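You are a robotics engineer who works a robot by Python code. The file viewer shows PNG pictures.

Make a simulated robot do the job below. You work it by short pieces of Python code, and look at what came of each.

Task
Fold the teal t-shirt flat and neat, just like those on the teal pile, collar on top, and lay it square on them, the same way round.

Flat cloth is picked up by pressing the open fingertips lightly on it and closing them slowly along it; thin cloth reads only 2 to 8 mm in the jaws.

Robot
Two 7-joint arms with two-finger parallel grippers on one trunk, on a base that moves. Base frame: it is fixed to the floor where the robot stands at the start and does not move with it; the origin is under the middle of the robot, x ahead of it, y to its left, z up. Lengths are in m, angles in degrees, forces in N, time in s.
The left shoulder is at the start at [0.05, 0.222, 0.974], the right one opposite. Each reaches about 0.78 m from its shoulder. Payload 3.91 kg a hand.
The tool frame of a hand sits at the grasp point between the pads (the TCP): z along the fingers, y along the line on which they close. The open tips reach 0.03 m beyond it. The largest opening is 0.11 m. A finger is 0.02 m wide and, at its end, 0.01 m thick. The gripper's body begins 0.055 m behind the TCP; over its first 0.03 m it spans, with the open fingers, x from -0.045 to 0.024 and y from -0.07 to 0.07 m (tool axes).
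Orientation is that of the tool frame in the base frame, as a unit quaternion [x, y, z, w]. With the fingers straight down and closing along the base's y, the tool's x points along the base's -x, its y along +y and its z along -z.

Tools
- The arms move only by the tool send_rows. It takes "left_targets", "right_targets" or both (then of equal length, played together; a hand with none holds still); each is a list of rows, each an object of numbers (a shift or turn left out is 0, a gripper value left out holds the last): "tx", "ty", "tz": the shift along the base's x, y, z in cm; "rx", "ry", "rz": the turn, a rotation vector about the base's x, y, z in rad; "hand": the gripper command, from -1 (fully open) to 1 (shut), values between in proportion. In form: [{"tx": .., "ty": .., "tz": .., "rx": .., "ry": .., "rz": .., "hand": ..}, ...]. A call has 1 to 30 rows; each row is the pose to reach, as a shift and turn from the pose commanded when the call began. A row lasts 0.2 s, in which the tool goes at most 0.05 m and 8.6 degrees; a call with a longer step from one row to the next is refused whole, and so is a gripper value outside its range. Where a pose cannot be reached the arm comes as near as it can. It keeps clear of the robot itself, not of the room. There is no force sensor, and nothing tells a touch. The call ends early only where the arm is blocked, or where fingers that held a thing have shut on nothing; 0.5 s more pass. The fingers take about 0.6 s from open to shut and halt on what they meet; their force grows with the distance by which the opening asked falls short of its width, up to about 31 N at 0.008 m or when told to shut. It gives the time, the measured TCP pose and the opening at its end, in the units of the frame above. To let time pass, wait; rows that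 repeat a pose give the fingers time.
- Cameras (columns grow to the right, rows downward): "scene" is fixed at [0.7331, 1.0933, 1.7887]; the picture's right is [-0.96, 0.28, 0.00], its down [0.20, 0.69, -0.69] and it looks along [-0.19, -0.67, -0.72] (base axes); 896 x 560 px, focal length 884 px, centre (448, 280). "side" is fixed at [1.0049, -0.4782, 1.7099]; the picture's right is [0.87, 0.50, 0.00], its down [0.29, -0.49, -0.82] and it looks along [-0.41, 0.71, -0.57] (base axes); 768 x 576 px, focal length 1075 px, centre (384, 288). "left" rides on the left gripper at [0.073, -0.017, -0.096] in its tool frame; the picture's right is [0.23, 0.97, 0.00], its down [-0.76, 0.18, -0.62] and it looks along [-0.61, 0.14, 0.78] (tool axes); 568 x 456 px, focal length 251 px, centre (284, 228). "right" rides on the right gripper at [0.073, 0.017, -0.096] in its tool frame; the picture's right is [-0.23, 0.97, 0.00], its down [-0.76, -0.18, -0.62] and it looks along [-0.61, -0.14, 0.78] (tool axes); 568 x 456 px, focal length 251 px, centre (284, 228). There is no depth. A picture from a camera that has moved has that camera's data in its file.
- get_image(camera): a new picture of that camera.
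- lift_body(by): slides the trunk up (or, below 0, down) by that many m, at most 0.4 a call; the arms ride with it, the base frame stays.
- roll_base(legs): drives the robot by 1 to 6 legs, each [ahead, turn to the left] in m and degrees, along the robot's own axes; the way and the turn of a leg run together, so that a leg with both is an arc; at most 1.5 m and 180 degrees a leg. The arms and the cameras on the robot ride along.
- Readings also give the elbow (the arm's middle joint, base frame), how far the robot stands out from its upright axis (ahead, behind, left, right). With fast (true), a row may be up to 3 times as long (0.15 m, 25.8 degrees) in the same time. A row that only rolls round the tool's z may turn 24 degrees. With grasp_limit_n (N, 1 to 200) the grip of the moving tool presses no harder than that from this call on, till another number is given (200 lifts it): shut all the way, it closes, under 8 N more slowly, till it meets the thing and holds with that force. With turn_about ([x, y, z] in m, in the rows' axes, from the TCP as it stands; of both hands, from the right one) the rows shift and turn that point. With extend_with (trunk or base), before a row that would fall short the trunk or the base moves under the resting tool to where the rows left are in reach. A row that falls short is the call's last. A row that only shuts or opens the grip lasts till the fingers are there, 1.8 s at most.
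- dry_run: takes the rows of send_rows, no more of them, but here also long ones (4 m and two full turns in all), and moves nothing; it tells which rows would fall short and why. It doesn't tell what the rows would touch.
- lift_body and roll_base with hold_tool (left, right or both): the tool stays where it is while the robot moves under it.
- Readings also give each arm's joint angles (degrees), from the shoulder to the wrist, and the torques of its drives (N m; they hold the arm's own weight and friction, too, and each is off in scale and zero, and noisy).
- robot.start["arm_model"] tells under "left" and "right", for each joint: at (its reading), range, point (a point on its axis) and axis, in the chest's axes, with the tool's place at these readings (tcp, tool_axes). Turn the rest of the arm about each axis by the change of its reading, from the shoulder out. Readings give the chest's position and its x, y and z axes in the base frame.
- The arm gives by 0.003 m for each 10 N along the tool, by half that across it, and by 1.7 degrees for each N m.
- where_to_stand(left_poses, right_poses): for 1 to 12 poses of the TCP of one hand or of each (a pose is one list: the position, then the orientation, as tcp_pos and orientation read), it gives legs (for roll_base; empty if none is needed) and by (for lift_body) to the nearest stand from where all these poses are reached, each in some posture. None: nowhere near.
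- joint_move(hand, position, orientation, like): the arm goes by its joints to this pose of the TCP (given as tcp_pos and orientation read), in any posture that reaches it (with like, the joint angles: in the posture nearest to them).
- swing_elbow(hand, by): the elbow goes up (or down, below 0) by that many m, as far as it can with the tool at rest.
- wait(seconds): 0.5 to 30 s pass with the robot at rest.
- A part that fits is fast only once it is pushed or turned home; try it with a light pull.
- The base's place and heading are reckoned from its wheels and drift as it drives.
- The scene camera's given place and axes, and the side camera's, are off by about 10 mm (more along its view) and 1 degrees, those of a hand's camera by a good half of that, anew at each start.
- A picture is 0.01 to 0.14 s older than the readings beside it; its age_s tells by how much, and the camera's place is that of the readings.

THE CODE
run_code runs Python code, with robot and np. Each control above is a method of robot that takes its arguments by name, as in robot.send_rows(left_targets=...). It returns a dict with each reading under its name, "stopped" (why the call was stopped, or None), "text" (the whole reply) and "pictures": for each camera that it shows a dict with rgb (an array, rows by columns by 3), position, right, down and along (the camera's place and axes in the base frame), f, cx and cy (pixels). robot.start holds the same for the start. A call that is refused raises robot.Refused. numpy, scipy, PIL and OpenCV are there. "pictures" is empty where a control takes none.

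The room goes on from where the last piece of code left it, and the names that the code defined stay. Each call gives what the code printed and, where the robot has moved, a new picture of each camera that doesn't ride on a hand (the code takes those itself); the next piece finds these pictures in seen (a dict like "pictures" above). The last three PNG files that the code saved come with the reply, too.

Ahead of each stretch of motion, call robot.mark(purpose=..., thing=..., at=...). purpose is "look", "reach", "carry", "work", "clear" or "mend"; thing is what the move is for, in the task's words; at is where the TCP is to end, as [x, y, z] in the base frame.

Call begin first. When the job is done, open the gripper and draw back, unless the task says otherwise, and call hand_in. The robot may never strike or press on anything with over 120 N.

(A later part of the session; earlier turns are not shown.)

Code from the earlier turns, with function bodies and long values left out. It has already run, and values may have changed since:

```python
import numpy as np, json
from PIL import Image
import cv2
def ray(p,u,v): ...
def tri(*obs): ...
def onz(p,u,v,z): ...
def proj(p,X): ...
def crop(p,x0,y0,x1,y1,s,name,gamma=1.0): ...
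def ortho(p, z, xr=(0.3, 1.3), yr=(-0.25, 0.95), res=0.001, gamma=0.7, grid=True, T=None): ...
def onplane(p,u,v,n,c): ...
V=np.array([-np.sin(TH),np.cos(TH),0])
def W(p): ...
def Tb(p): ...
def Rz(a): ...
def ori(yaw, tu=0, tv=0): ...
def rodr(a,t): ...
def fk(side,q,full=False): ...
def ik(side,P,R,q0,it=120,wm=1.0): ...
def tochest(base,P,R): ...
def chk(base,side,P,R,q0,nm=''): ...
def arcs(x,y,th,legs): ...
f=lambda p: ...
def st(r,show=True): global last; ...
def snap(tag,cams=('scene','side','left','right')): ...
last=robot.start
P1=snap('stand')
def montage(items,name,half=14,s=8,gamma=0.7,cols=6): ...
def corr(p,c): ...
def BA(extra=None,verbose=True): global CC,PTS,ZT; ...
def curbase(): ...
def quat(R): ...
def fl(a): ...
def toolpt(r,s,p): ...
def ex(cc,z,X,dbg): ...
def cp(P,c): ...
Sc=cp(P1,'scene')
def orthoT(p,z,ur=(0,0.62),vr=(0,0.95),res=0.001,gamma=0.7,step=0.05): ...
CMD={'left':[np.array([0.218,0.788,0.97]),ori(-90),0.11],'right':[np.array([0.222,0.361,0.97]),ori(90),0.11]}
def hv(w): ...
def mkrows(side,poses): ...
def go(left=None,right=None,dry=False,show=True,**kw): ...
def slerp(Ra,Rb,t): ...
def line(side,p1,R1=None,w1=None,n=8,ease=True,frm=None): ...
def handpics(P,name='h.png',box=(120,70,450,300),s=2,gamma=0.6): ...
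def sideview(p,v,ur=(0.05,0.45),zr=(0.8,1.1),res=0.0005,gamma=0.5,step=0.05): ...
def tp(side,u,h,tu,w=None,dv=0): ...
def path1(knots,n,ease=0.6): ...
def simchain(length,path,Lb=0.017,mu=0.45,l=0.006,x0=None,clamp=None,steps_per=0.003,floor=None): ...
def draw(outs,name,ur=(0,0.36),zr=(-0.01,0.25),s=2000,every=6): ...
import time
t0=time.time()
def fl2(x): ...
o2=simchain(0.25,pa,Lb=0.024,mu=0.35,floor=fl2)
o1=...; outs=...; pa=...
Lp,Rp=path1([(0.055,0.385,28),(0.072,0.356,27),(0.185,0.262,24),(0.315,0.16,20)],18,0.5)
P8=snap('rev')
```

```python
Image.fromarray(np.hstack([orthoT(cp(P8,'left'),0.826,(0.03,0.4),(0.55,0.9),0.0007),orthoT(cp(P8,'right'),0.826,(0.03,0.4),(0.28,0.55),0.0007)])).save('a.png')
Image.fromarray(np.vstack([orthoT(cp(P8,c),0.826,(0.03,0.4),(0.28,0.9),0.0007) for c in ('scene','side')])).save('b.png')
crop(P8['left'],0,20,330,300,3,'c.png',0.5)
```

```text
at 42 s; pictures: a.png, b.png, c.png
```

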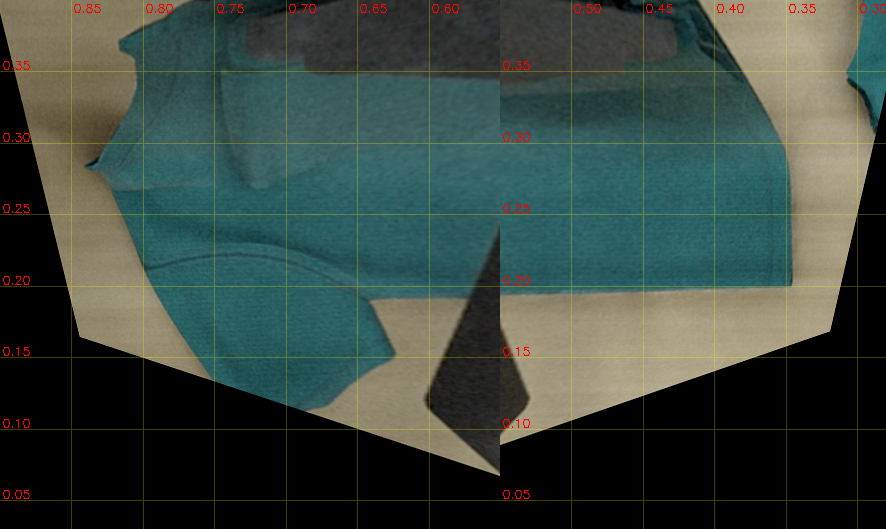

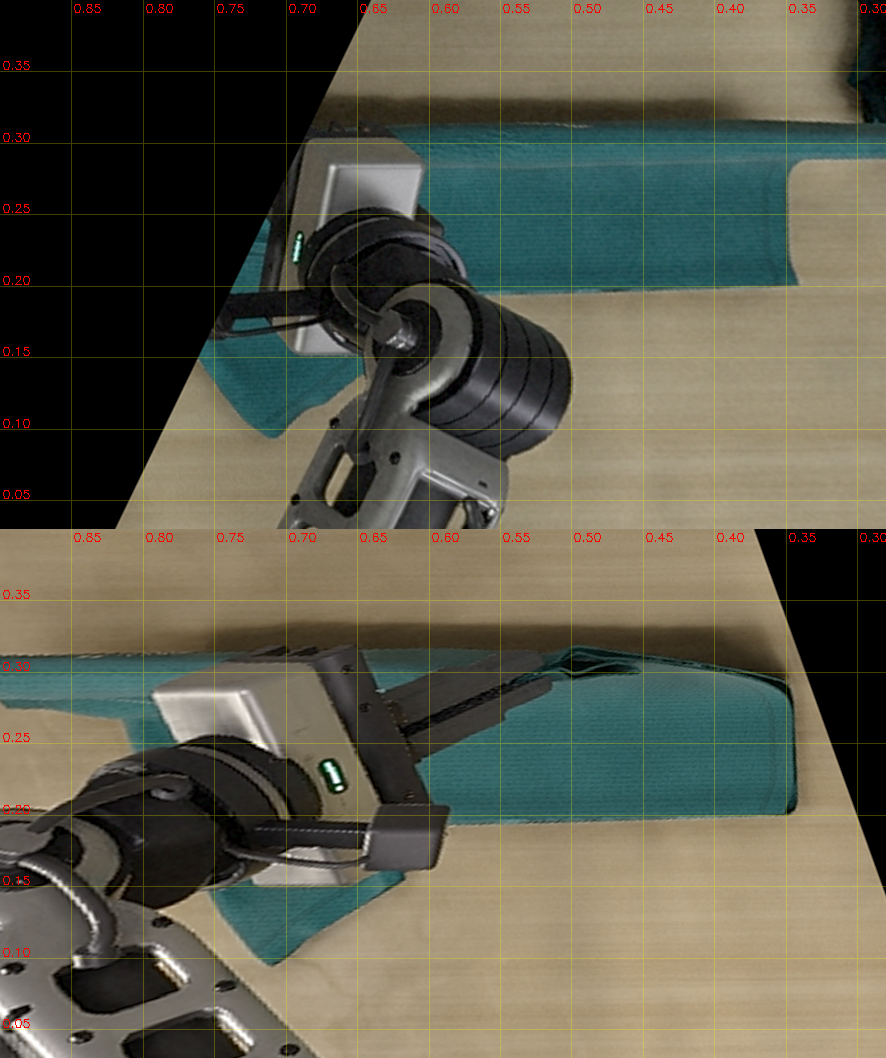

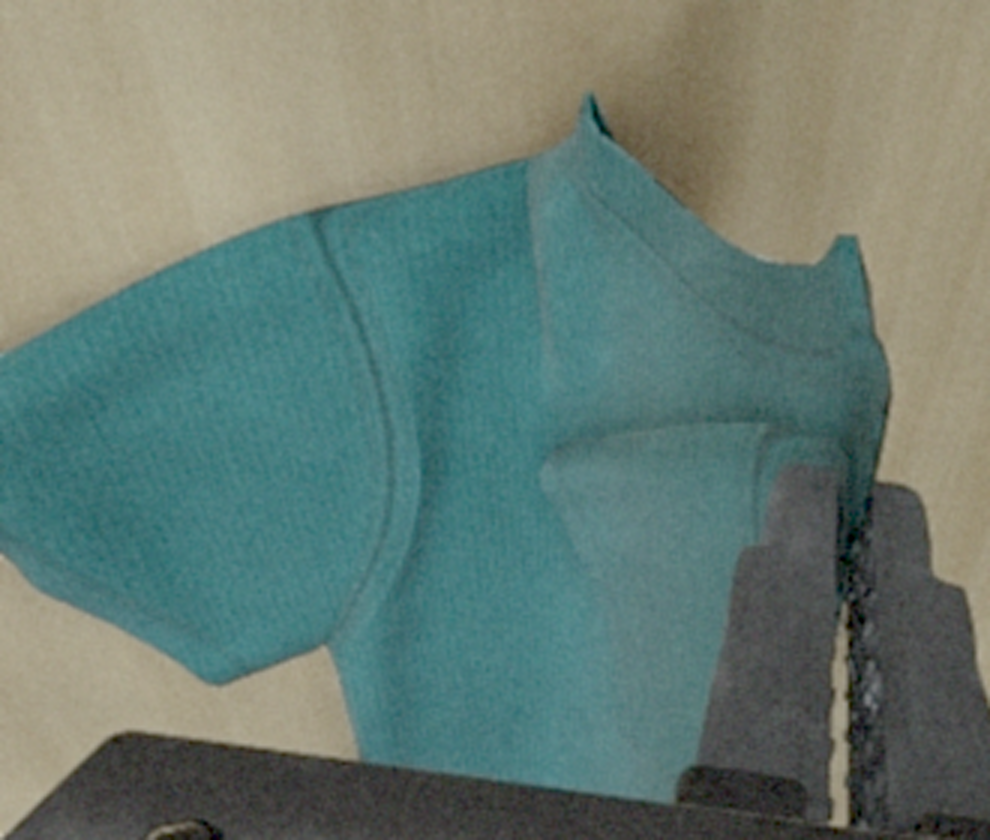

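```python
def path2(knots,n,ease=0.5):
    from scipy.interpolate import PchipInterpolator
    K=np.array(knots,float);d=np.r_[0,np.cumsum(np.hypot(*np.diff(K[:,:2],axis=0).T))];d/=d[-1]
    f=PchipInterpolator(d,K);t=np.arange(1,n+1)/n;t=(1-ease)*t+ease*(3*t*t-2*t**3)
    return [[tp(s,q[0]+sg*q[3],q[1],q[2]) for q in f(t)] for s,sg in (('left',-1),('right',1))]
robot.mark(purpose='work',thing='teal t-shirt (lay the front over both folded sides)',at=fl(W([0.085,0.80,0.857])))
Lp,Rp=path2([(0.315,0.16,20,0),(0.285,0.168,22,0.001),(0.253,0.165,25,0.002),(0.21,0.115,32,0.003),(0.165,0.068,38,0.0035),(0.135,0.042,42,0.0035)],18,0.4)
go(Lp,Rp)
P9=snap('lay');handpics(P9,box=(0,0,568,320),s=1.3)
Image.fromarray(np.vstack([orthoT(cp(P9,c),0.83,(0.03,0.35),(0.28,0.9),0.0007) for c in ('scene','side')])).save('b.png')
```

```text
t 46.5 stopped None
left uvz [0.1093 0.802  0.8867] z_ax [ 0.671 -0.002 -0.741] x_ax [-0.007  1.    -0.009] open 0.0046 
   q [70.8, 78.8, -103.3, 128.5, 20.4, -50.0, -10.5] tau [5.63, 2.78, 5.57, 2.17, -0.56, -0.06, -0.07] elbow [-0.19  1.01  1.14]
right uvz [0.1203 0.3604 0.8869] z_ax [ 0.668  0.003 -0.744] x_ax [ 0.01  -1.     0.005] open 0.0043 
   q [79.0, 42.6, -111.4, 127.1, 22.0, -77.4, 11.5] tau [10.25, 1.29, 4.43, 1.83, -0.44, -0.28, -0.06] elbow [-0.02  0.09  1.12]
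base [0.1597, 0.3173, 10.8] [-0.2985  0.494 ] chest [0.1557, 0.3172, 1.1734] [0.45, 0.29, 0.57, 0.48]
left meas-cmd mm [0.2 0.  0.4]
right meas-cmd mm [-0.4  0.4  0.6]
at 47 s; pictures: scene, side, h.png, b.png
```

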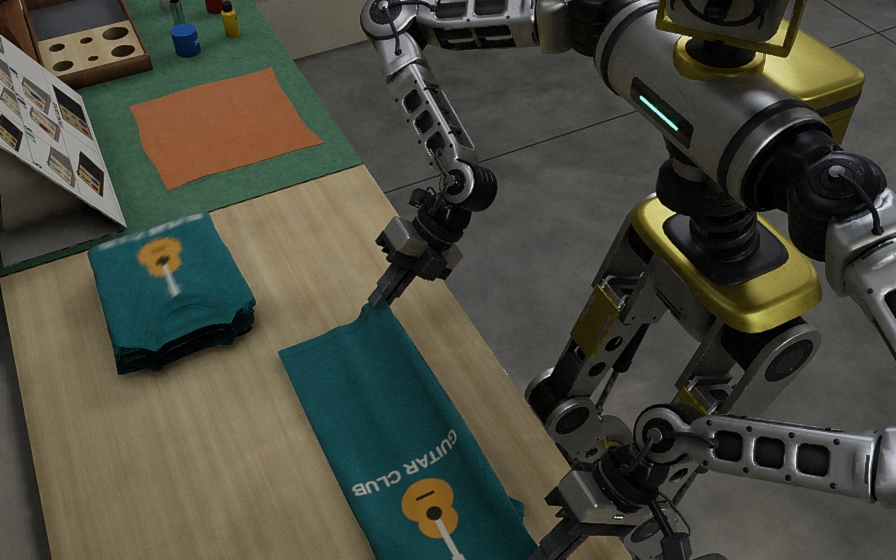

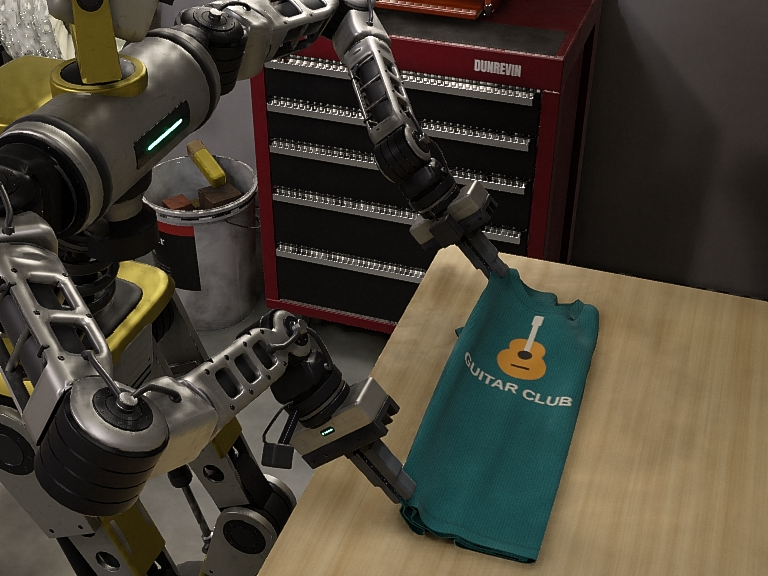

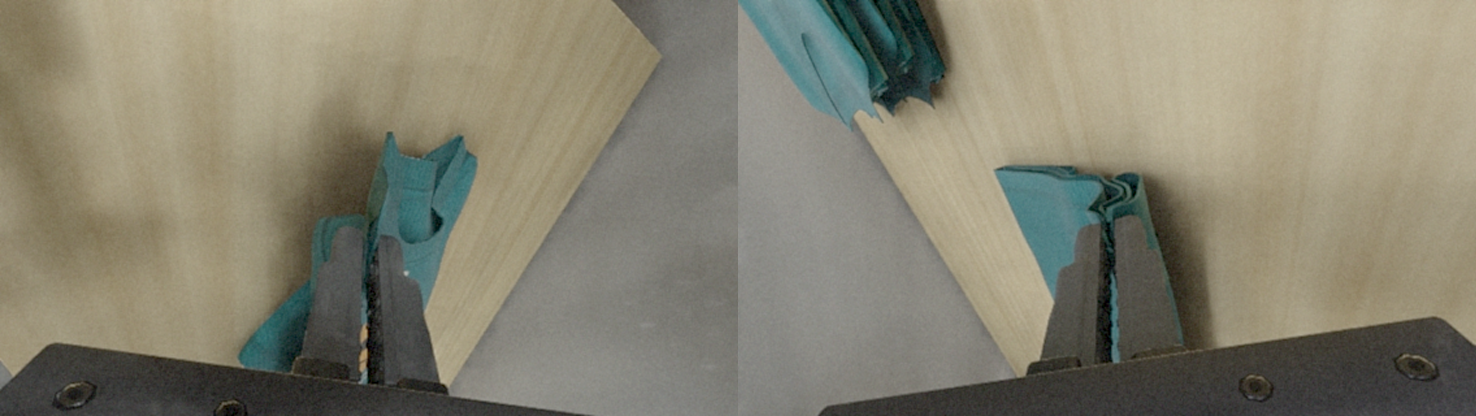

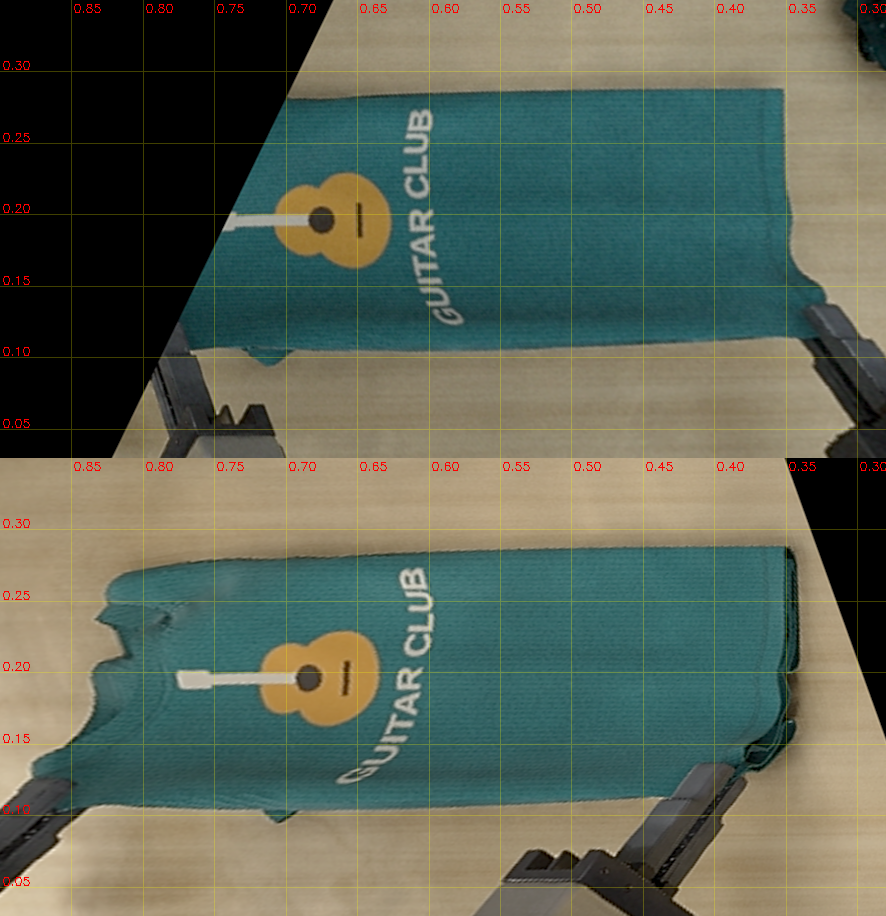

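```python
crop(P9['side'],385,470,555,576,7,'a.png',0.45)
crop(P9['side'],440,240,620,400,6,'b.png',0.5)
handpics(P9,box=(170,85,390,290),s=3.4,gamma=0.45)
```

```text
at 47 s; pictures: a.png, b.png, h.png
```

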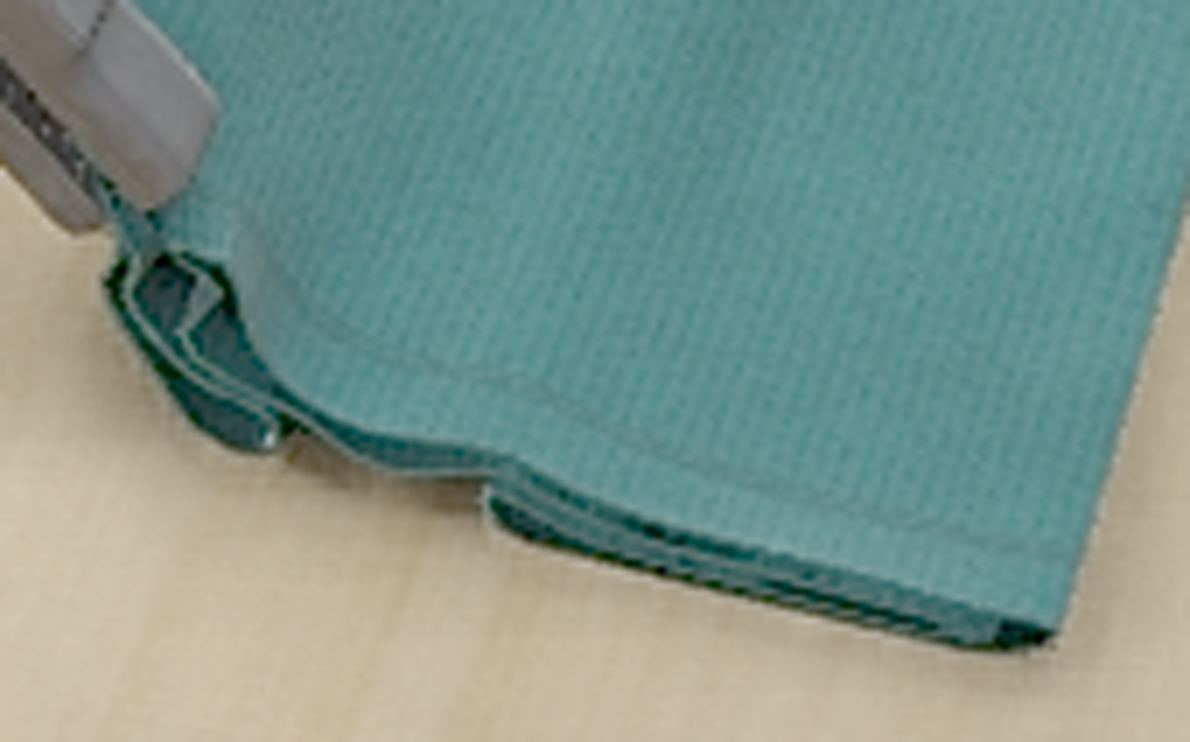

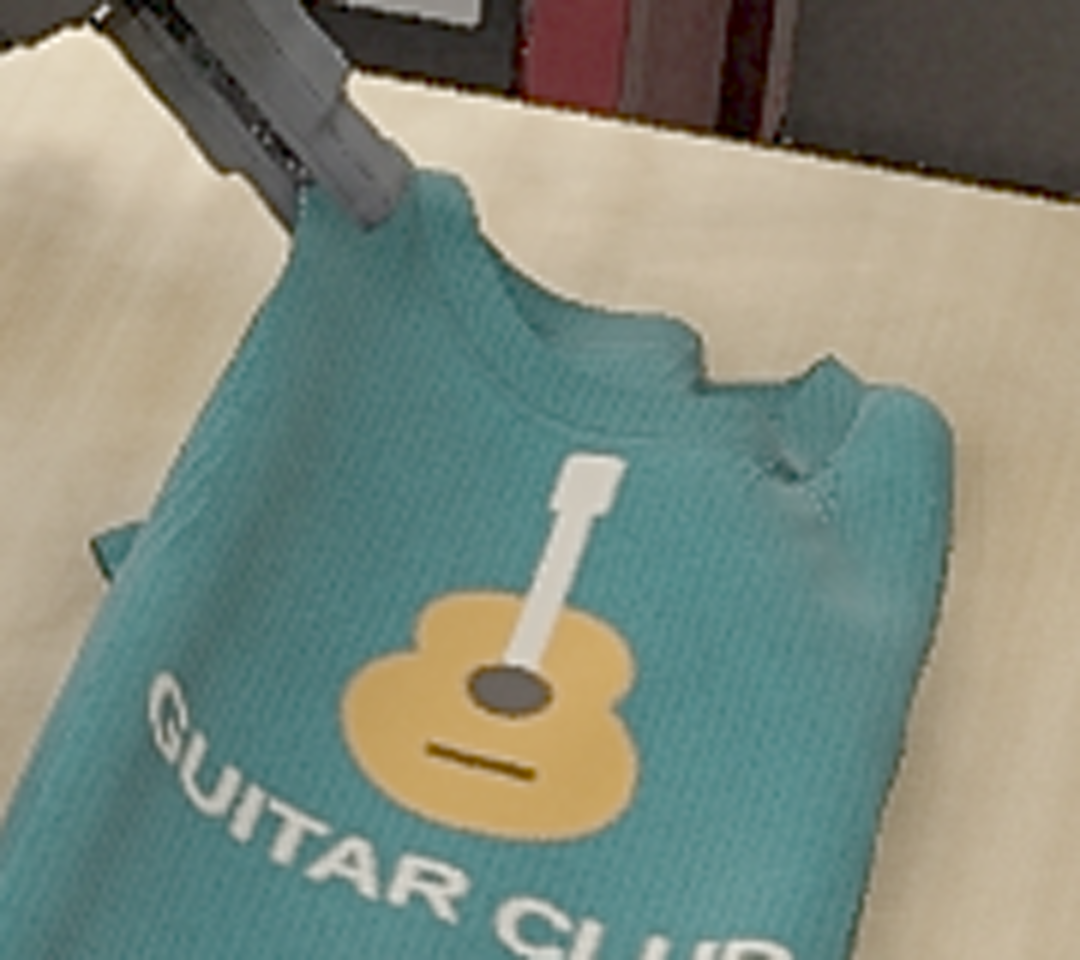

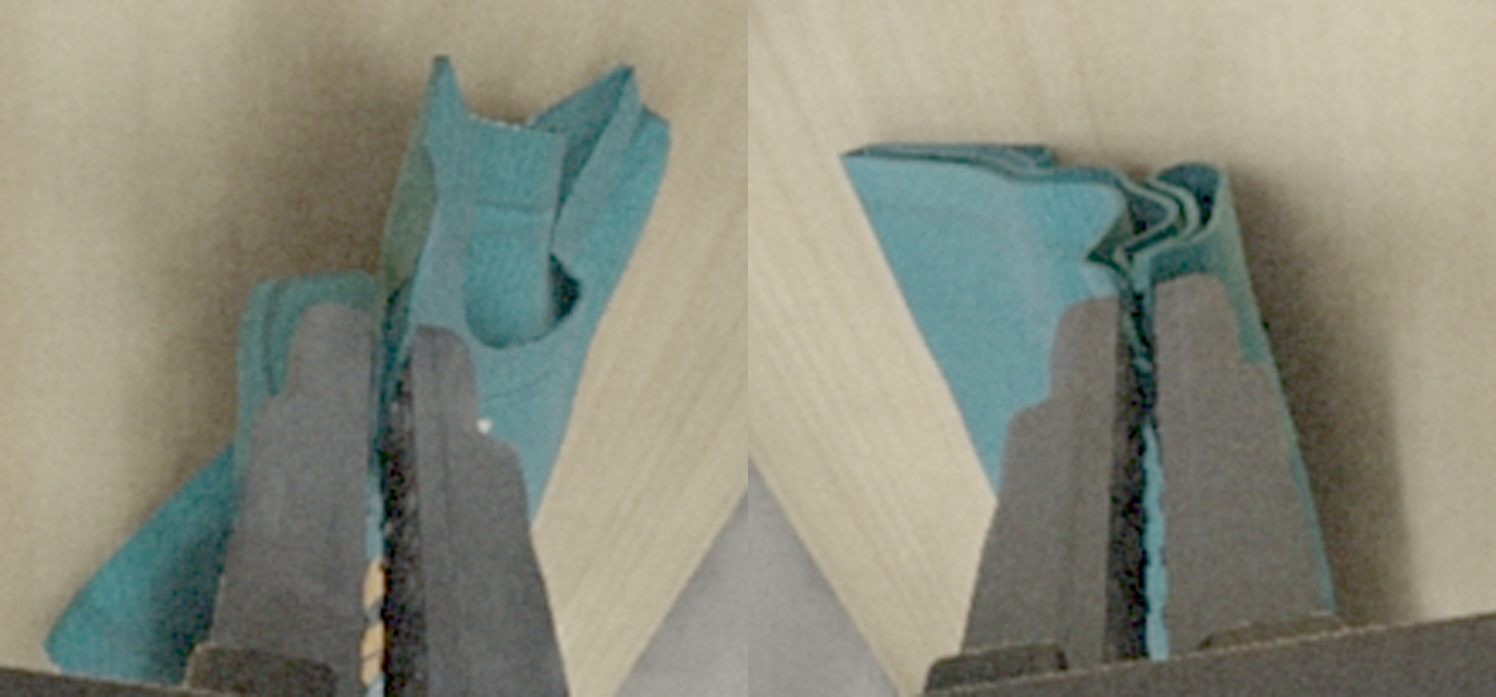

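```python
Lp,Rp=path2([(0.135,0.042,42,0.0035),(0.118,0.026,44,0.004),(0.104,0.017,46,0.0045)],6,0.5)
go(Lp,Rp)
P10=snap('lay2');handpics(P10,box=(170,85,390,290),s=3.4,gamma=0.45)
Image.fromarray(np.vstack([orthoT(cp(P10,c),0.832,(0.03,0.35),(0.28,0.9),0.0007) for c in ('scene','side')])).save('b.png')
crop(P10['side'],420,240,620,400,5,'a.png',0.5)
```

```text
t 48.4 stopped None
left uvz [0.0761 0.8018 0.8607] z_ax [ 0.72  -0.002 -0.694] x_ax [-0.006  1.    -0.009] open 0.0046 
   q [62.1, 80.8, -105.9, 131.2, 0.4, -49.6, 2.5] tau [4.4, 4.42, 4.75, 2.13, -0.64, -0.03, -0.05] elbow [-0.2   1.01  1.14]
right uvz [0.0891 0.3601 0.8595] z_ax [ 0.718  0.005 -0.696] x_ax [ 0.011 -1.     0.005] open 0.0043 
   q [72.1, 42.0, -115.6, 129.6, 8.1, -82.1, 17.6] tau [9.51, 1.78, 3.65, 2.99, -0.61, -0.43, 0.01] elbow [-0.03  0.09  1.09]
base [0.1597, 0.3173, 10.8] [-0.2985  0.494 ] chest [0.1557, 0.3172, 1.1734] [0.42, 0.29, 0.58, 0.48]
left meas-cmd mm [ 0.5 -0.2  0.9]
right meas-cmd mm [-0.1  0.1 -0.3]
at 48 s; pictures: scene, side, h.png, b.png, a.png
```

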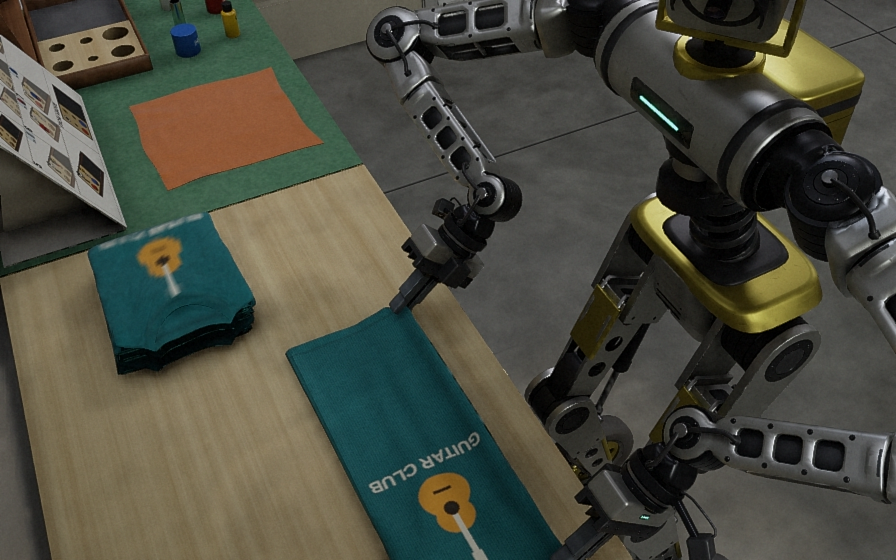

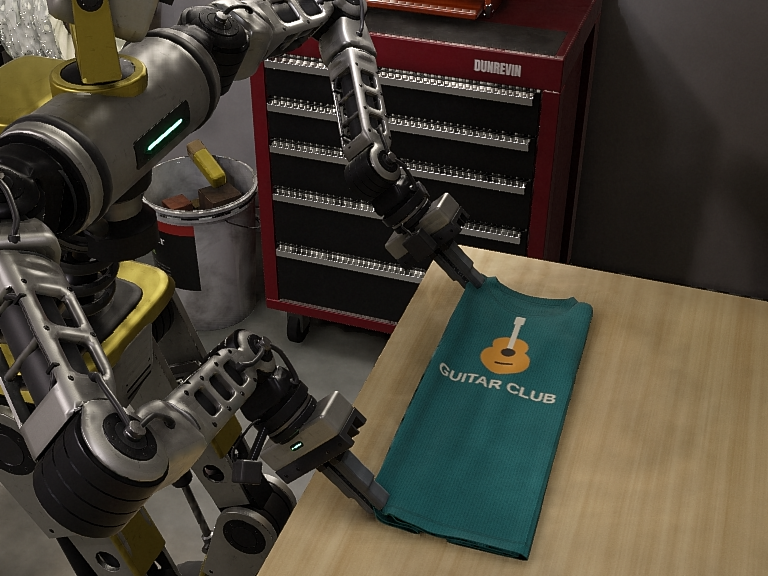

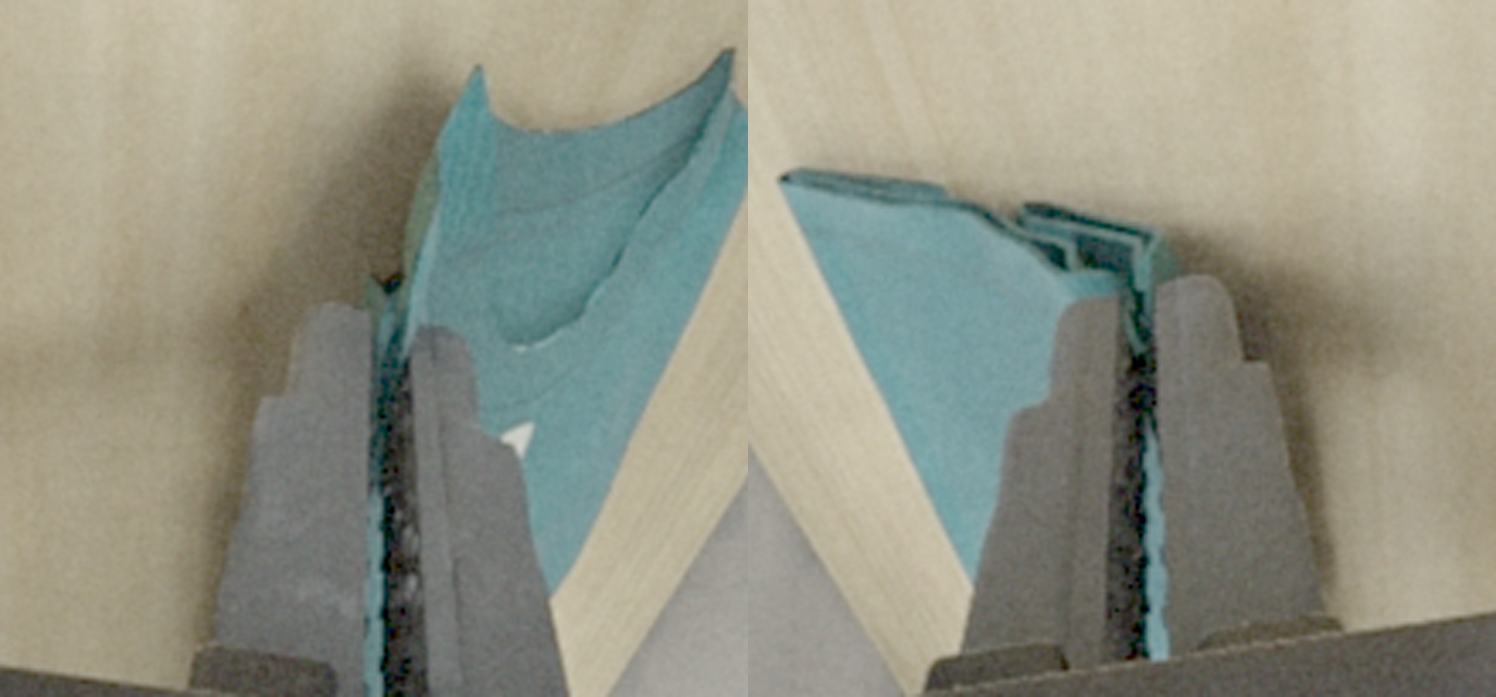

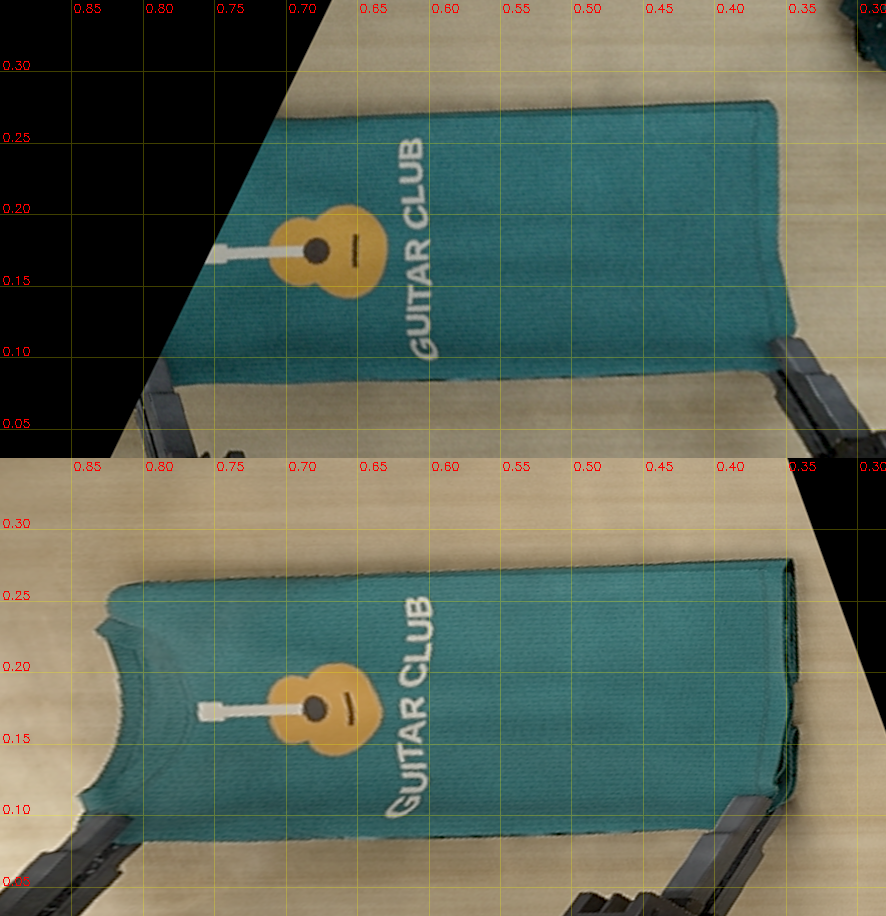

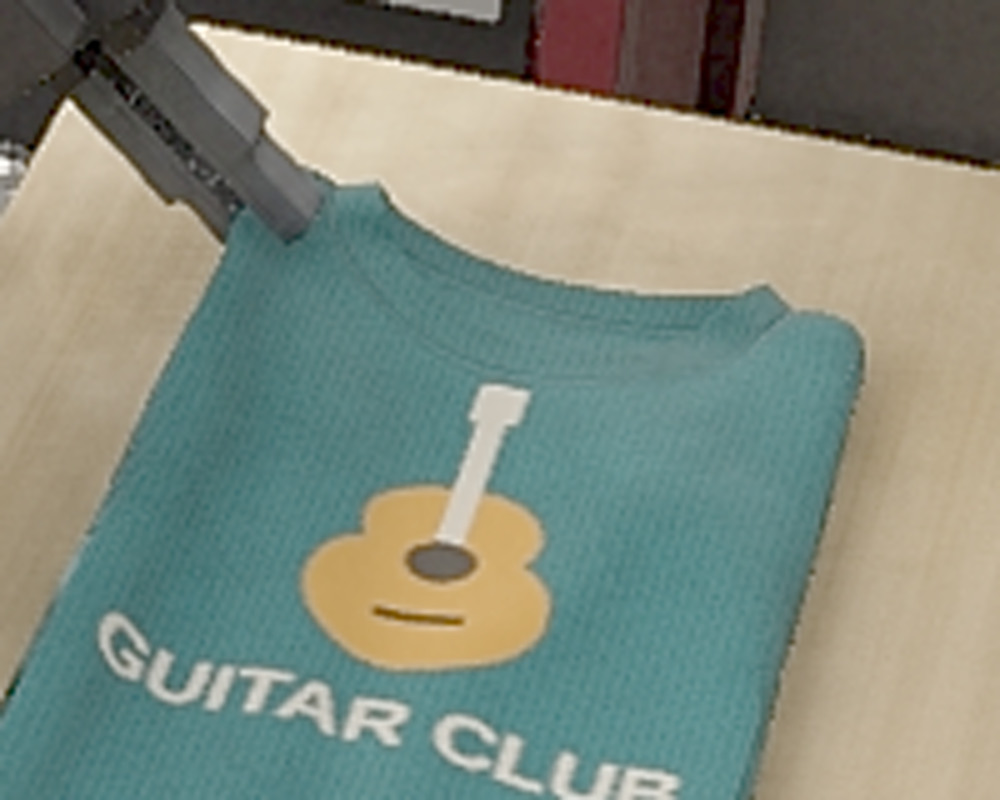

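```python
def off(side,d,w=None,R=None):
    p,R0_,_=CMD[side];return (p+np.array(d),R0_ if R is None else R,w)
robot.mark(purpose='clear',thing='teal t-shirt',at=fl(W(CMD['left'][0]+[-0.05,0,0.06])))
seq=[([0,0,0.001],0.016),([-0.004,0,0.002],0.02),([-0.012,0,0.005],0.022),([-0.024,0,0.013],0.024),([-0.036,0,0.028],0.028),([-0.044,0,0.048],0.034),([-0.046,0,0.07],0.04)]
Lp=[off('left',d,w) for d,w in seq];Rp=[off('right',d,w) for d,w in seq]
go(Lp,Rp)
P11=snap('rel');handpics(P11,box=(0,0,568,320),s=1.3)
Image.fromarray(np.vstack([orthoT(cp(P11,c),0.832,(0.03,0.35),(0.28,0.9),0.0007) for c in ('scene','side')])).save('b.png')
crop(P11['side'],360,260,620,576,3.5,'a.png',0.5)
```

```text
t 50.6 stopped None
left uvz [0.033  0.8031 0.9065] z_ax [ 0.719  0.001 -0.695] x_ax [-0.009  1.    -0.009] open 0.0406 
   q [62.6, 92.2, -103.8, 143.9, 3.5, -51.4, -2.4] tau [2.76, 2.99, 4.31, 2.89, -0.6, 0.13, -0.07] elbow [-0.25  1.02  1.16]
right uvz [0.046  0.3609 0.9175] z_ax [ 0.721 -0.002 -0.693] x_ax [ 0.004 -1.     0.007] open 0.0403 
   q [75.6, 42.9, -112.7, 143.8, 13.3, -95.1, 17.9] tau [8.3, 0.04, 3.67, 2.99, -0.55, -0.18, -0.03] elbow [-0.03  0.09  1.11]
base [0.1597, 0.3173, 10.8] [-0.2985  0.494 ] chest [0.1556, 0.3172, 1.1729] [0.39, 0.29, 0.58, 0.48]
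left meas-cmd mm [  3.4   1.1 -23.3]
right meas-cmd mm [  2.8   0.9 -12.3]
at 51 s; pictures: scene, side, h.png, b.png, a.png
```

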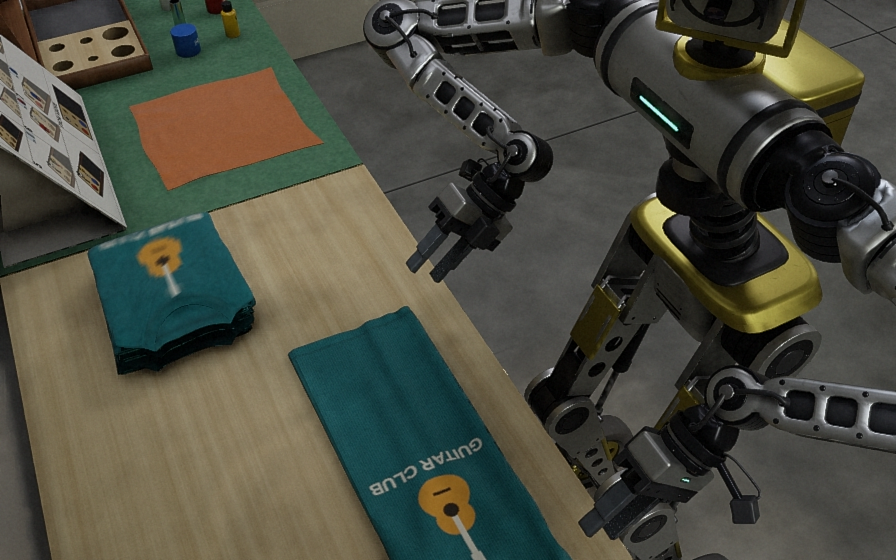

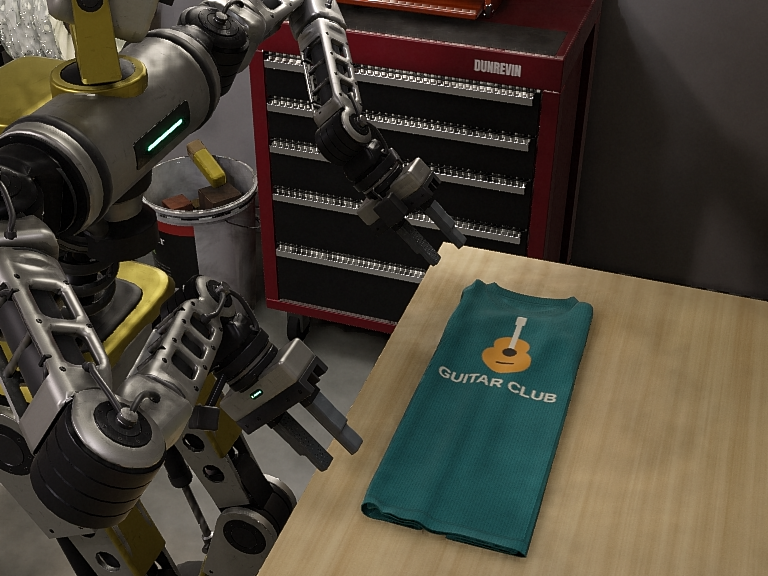

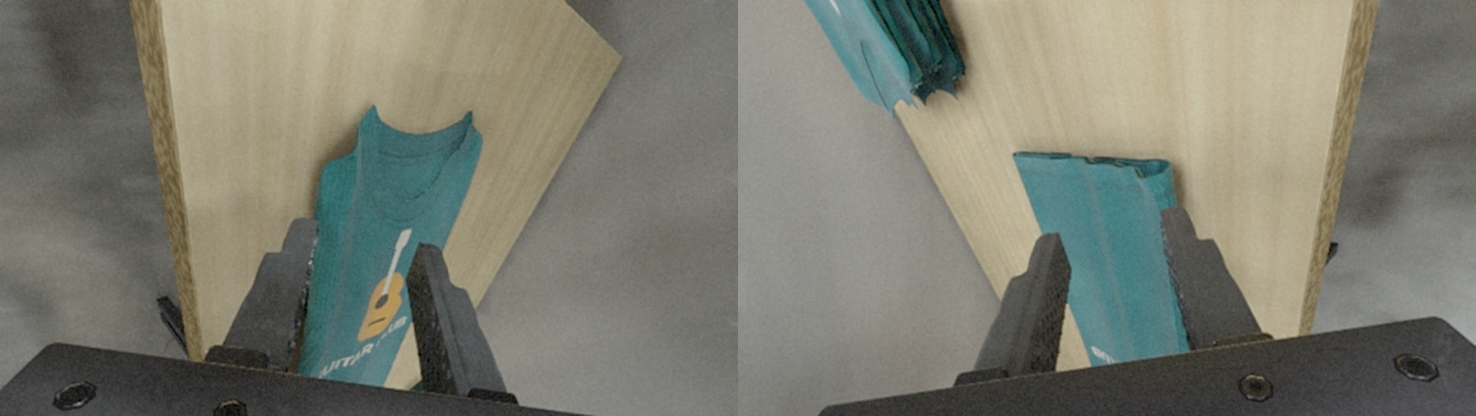

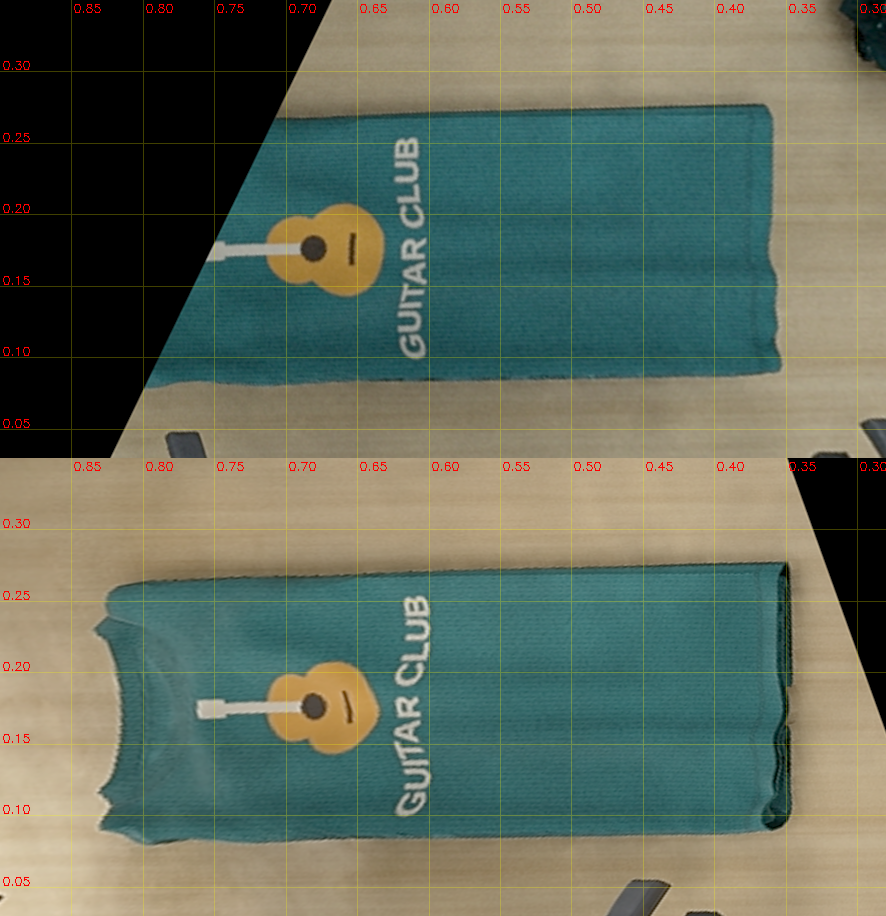

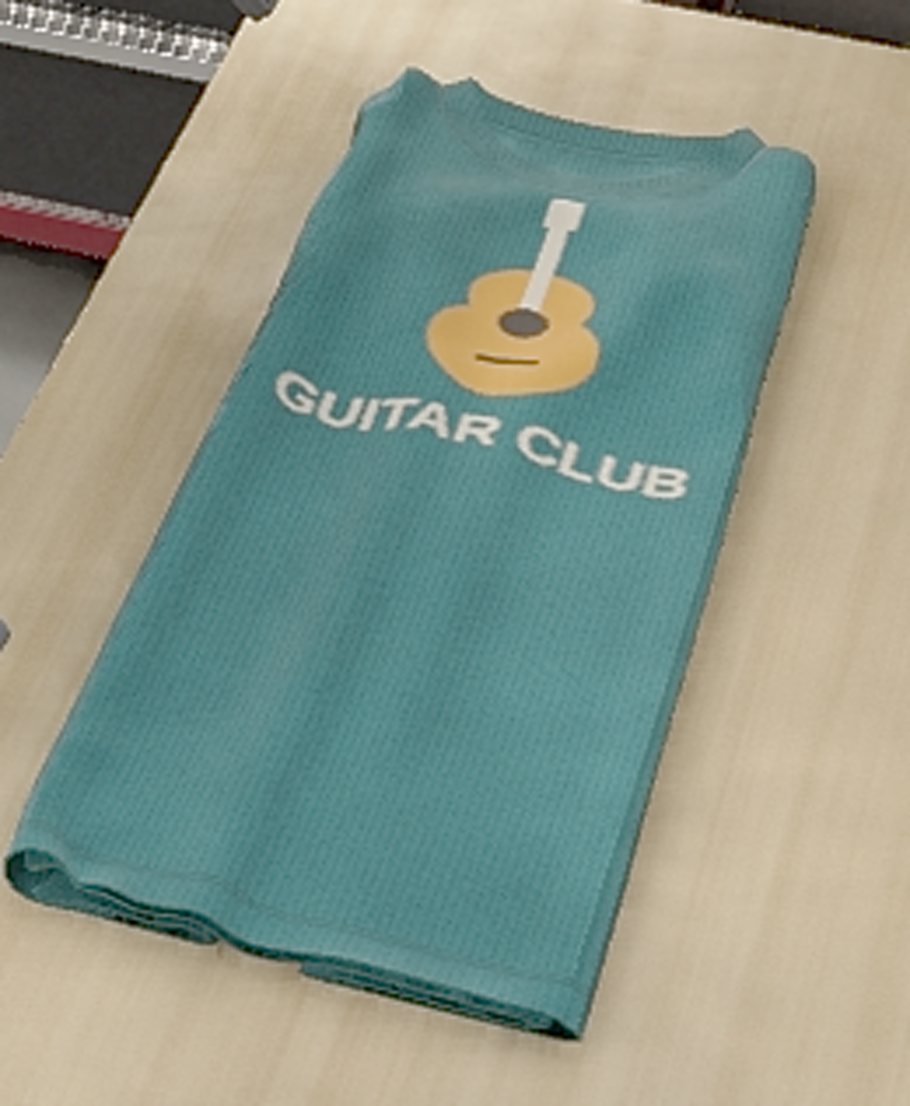

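```python
print(last['text'][:600])
S11,D11=cp(P11,'scene'),cp(P11,'side')
c=Tb(onz(S11,127,227,0.82));print('card',c,[Tb(onplane(S11,a,b,V,W(c)@V)) for a,b in [(0,150),(60,186)]])
print('table edge',Tb(onz(S11,363.5,164,0.82)),Tb(onz(S11,632,560,0.82)),Tb(onz(S11,294,60,0.82)))
b=curbase();Rb=Rz(b[2])
def inbase(x): return (Rb.T@(Tb(x)-[b[0],b[1],0])).round(3)
Image.fromarray(np.hstack([cv2.resize((255*(P1['scene']['rgb'][150:560,500:850]/255.)**0.6).astype(np.uint8),None,fx=2,fy=2),cv2.resize((255*(P1['side']['rgb'][166:576,0:350]/255.)**0.6).astype(np.uint8),None,fx=2,fy=2)])).save('a.png')
for nm,a in (('guitar hole',((451,509.5),(509,352.5))),):
    x,e=tri((S11,*a[0]),(D11,*a[1]));print(nm,Tb(x),e)
for nm,a,c_ in (('colN',(374/1.3,105/1.3),(360+472/3.5,260+78/3.5)),('colF',(471/1.3,111/1.3),(360+749/3.5,260+129/3.5))):
    x,e=tri((cp(P11,'left'),*a),(D11,*c_));print(nm,Tb(x),e)
```

```text
time: 50.6
left_tcp_pos: [0.4313, 0.6803, 0.9065]
left_orientation: [0.586, 0.71, 0.298, 0.252]
left_opening: 0.0406
left_joint angles: [62.6, 92.2, -103.8, 143.9, 3.5, -51.4, -2.4]
left_joint torques: [2.76, 2.99, 4.31, 2.89, -0.6, 0.13, -0.07]
left_elbow: [0.112, 0.839, 1.165]
left hand out of reach, approached as far as the arm can: row 7 (row 7: joint 4 at its end (1 is at the shoulder); short by 0.024 m and 0.0 degrees)
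right_tcp_pos: [0.5224, 0.2473, 0.9175]
right_orientation: [0.708, -0.588, 0.253, -0.299]
right_opening: 0.0403
right_joint angles: [75.6, 42.9, -112.7, 143.8, 13.3, -95.1
card [ 0.4261 -0.0149  0.82  ] [array([ 0.5511, -0.0148,  1.02  ]), array([ 0.4962, -0.0151,  0.933 ])]
table edge [0.0204 0.0038 0.82  ] [0.0114 0.8248 0.82  ] [ 0.0226 -0.3668  0.82  ]
guitar hole [0.1756 0.6799 0.8318] [0.0002, 0.0002]
colN [0.1133 0.8446 0.8223] [0.0002, 0.0002]
colF [0.2284 0.8475 0.8217] [0.0006, 0.0006]
at 51 s; pictures: a.png
```

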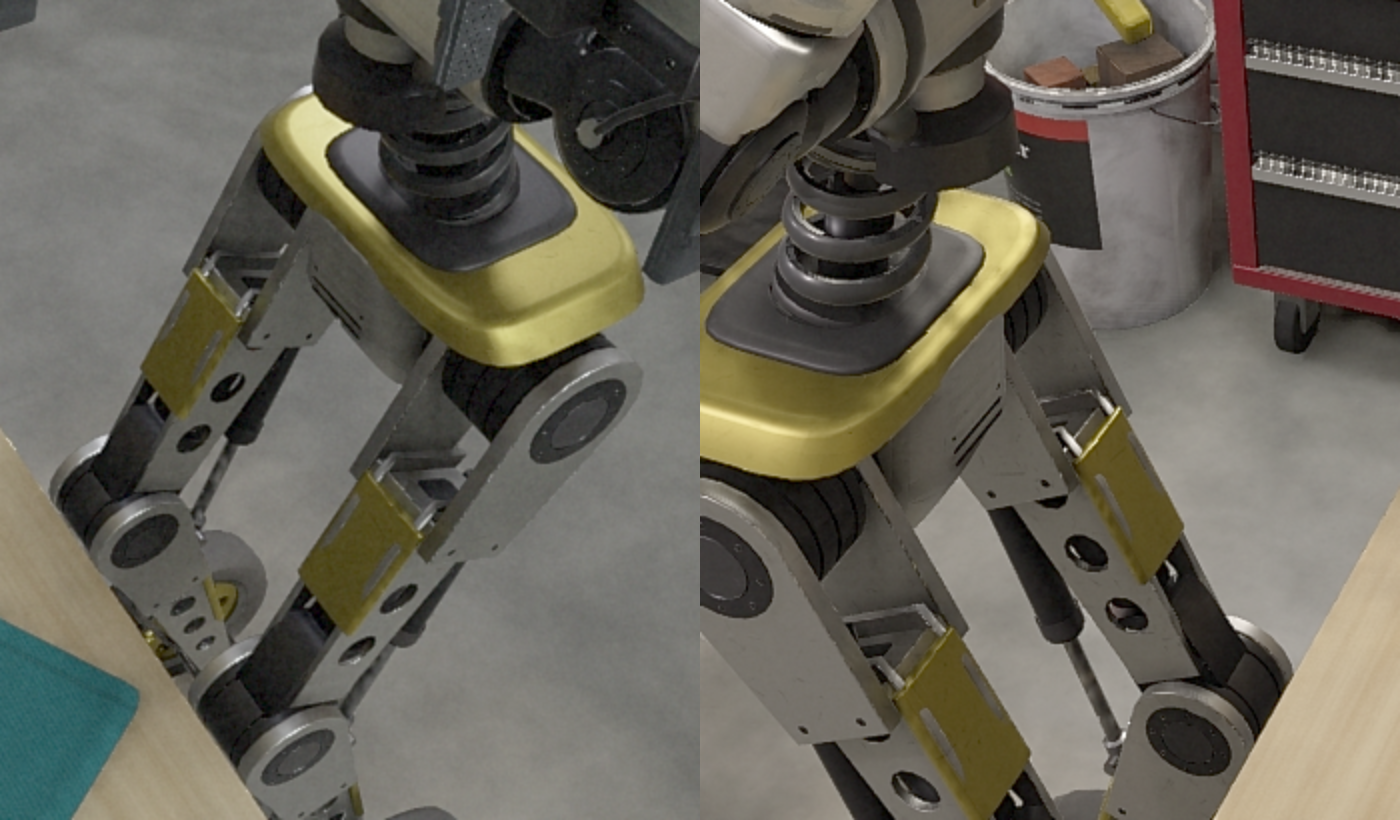

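```python
D1=cp(P1,'side')
for nm,a,c_ in (('ti',(370,471),(1076,463)),('to',(422,540),(1120,406)),('bi',(299,572),(1143,585)),('bo',(350,633),(1183,528)),('pelv',(500,365),(1045,255)),('plate',(420,555),(1130,412))):
    x,e=tri((Sc,500+a[0]/2,150+a[1]/2),(D1,(c_[0]-700)/2,166+c_[1]/2));print(nm,inbase(x),e)
def segd(a,b,c,d):
    t=np.linspace(0,1,25)[:,None];A=a+(b-a)*t;B=c+(d-c)*t
    return np.linalg.norm(A[:,None]-B[None],axis=2).min()
def tip2tcp(tip,R): return np.array(tip,float)-0.03*R[:,2]
def pair(base,tl,Rl,tr,Rr,ql,qr,nm):
    ql=chk(base,'left',tip2tcp(tl,Rl),Rl,ql,nm);qr=chk(base,'right',tip2tcp(tr,Rr),Rr,qr,nm)
    a=fk('left',ql,True);c=fk('right',qr,True)
    print('    wrist-wrist %.3f Lfore-Rwrist %.3f Lfore-Rhand %.3f Rfore-Lhand %.3f fore-fore %.3f'%(np.linalg.norm(a[2][5]-c[2][5]),segd(a[2][3],a[2][5],c[2][5],c[2][5]),segd(a[2][3],a[2][5],c[2][5],c[0]),segd(c[2][3],c[2][5],a[2][5],a[0]),segd(a[2][3],a[2][5],c[2][3],c[2][5])))
    return ql,qr
ql,qr=pair(b,[0.24,0.589,0.824],ori(-180,6),[0.115,0.589,0.824],ori(0,14),[80,30,-90,60,80,-80,-130],[70,-10,-90,70,80,-80,60],'pick')
ql,qr=pair(b,[0.20,0.589,1.17],ori(-180,14),[0.075,0.589,1.17],ori(0,22),ql,qr,'lift')
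for base in [(-0.11,0.10,-15,1.173),(-0.12,0.08,-10,1.173)]:
    print(base)
    q1,q2=pair(base,[0.455,0.33,1.12],ori(-180,12,50),[0.33,0.33,1.12],ori(0,20,50),ql,qr,'start')
    q1,q2=pair(base,[0.455,0.2,0.99],ori(-180,12,45),[0.33,0.2,0.99],ori(0,20,45),q1,q2,'mid')
    q1,q2=pair(base,[0.455,0.085,0.89],ori(-180,12,38),[0.33,0.085,0.89],ori(0,20,38),q1,q2,'end')
```

```text
ti [0.042 0.089 0.707] [0.0027, 0.0027]
to [0.044 0.156 0.706] [0.0012, 0.0012]
bi [0.086 0.088 0.602] [0.0015, 0.0015]
bo [0.086 0.153 0.603] [0.0032, 0.0032]
pelv [0.005 0.135 0.853] [0.0088, 0.0088]
plate [0.048 0.162 0.697] [0.0013, 0.0013]
pick    left  err 0.0000 q [  77.   18.  -94.   69.   76.  -74. -128.] margin 41.0 elbow [0.03 0.8  1.11]
pick    right err 0.0000 q [ 73.  -2. -97.  83.  59. -82.  90.] margin 21.0 elbow [0.03 0.31 1.08]
    wrist-wrist 0.155 Lfore-Rwrist 0.117 Lfore-Rhand 0.117 Rfore-Lhand 0.155 fore-fore 0.117
lift    left  err 0.0000 q [ 127.   23. -103.   81.  111.  -89. -125.] margin 26.0 elbow [-0.03  0.82  1.34]
lift    right err 0.0000 q [133.  -1. -94.  89. 111. -86.  89.] margin 22.0 elbow [-0.03  0.3   1.38]
    wrist-wrist 0.154 Lfore-Rwrist 0.123 Lfore-Rhand 0.115 Rfore-Lhand 0.154 fore-fore 0.123
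(-0.11, 0.1, -15, 1.173)
start   left  err 0.0000 q [ 127.   33. -130.   90.   83. -110. -131.] margin 5.0 elbow [0.24 0.39 1.32]
start   right err 0.0000 q [105. -15. -90.  76.  90. -39.  93.] margin 8.0 elbow [ 0.17 -0.1   1.25]
    wrist-wrist 0.155 Lfore-Rwrist 0.123 Lfore-Rhand 0.101 Rfore-Lhand 0.155 fore-fore 0.123
mid     left  err 0.0000 q [ 109.   13. -127.   76.   89. -101. -116.] margin 14.0 elbow [0.28 0.28 1.26]
mid     right err 0.0000 q [ 71.   6. -78.  97.  63. -55.  83.] margin 29.0 elbow [ 0.15 -0.21  1.08]
    wrist-wrist 0.155 Lfore-Rwrist 0.138 Lfore-Rhand 0.127 Rfore-Lhand 0.155 fore-fore 0.138
end     left  err 0.0000 q [  89.   -5. -119.   47.   83.  -97. -118.] margin 18.0 elbow [0.27 0.19 1.16]
end     right err 0.0000 q [ 55.  21. -72. 101.  60. -58.  64.] margin 43.0 elbow [ 0.09 -0.27  1.01]
    wrist-wrist 0.155 Lfore-Rwrist 0.135 Lfore-Rhand 0.126 Rfore-Lhand 0.155 fore-fore 0.135
(-0.12, 0.08, -10, 1.173)
start   left  err 0.0000 q [ 125.   27. -129.   83.   83. -106. -136.] margin 9.0 elbow [0.22 0.37 1.32]
start   right err 0.0000 q [104. -14. -89.  74.  87. -40.  96.] margin 9.0 elbow [ 0.18 -0.11  1.24]
    wrist-wrist 0.155 Lfore-Rwrist 0.112 Lfore-Rhand 0.093 Rfore-Lhand 0.155 fore-fore 0.112
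mid     left  err 0.0000 q [ 106.    9. -126.   69.   86. -100. -122.] margin 15.0 elbow [0.26 0.27 1.25]
mid     right err 0.0000 q [ 70.   7. -76.  97.  60. -56.  86.] margin 30.0 elbow [ 0.16 -0.21  1.08]
    wrist-wrist 0.155 Lfore-Rwrist 0.130 Lfore-Rhand 0.119 Rfore-Lhand 0.155 fore-fore 0.130
end     left  err 0.0000 q [  86.  -10. -115.   38.   76.  -97. -125.] margin 13.0 elbow [0.24 0.17 1.14]
end     right err 0.0000 q [ 54.  23. -70. 103.  57. -58.  68.] margin 41.0 elbow [ 0.1  -0.28  1.01]
    wrist-wrist 0.155 Lfore-Rwrist 0.124 Lfore-Rhand 0.115 Rfore-Lhand 0.155 fore-fore 0.124
at 51 s; pictures: none, as the robot has not moved
```

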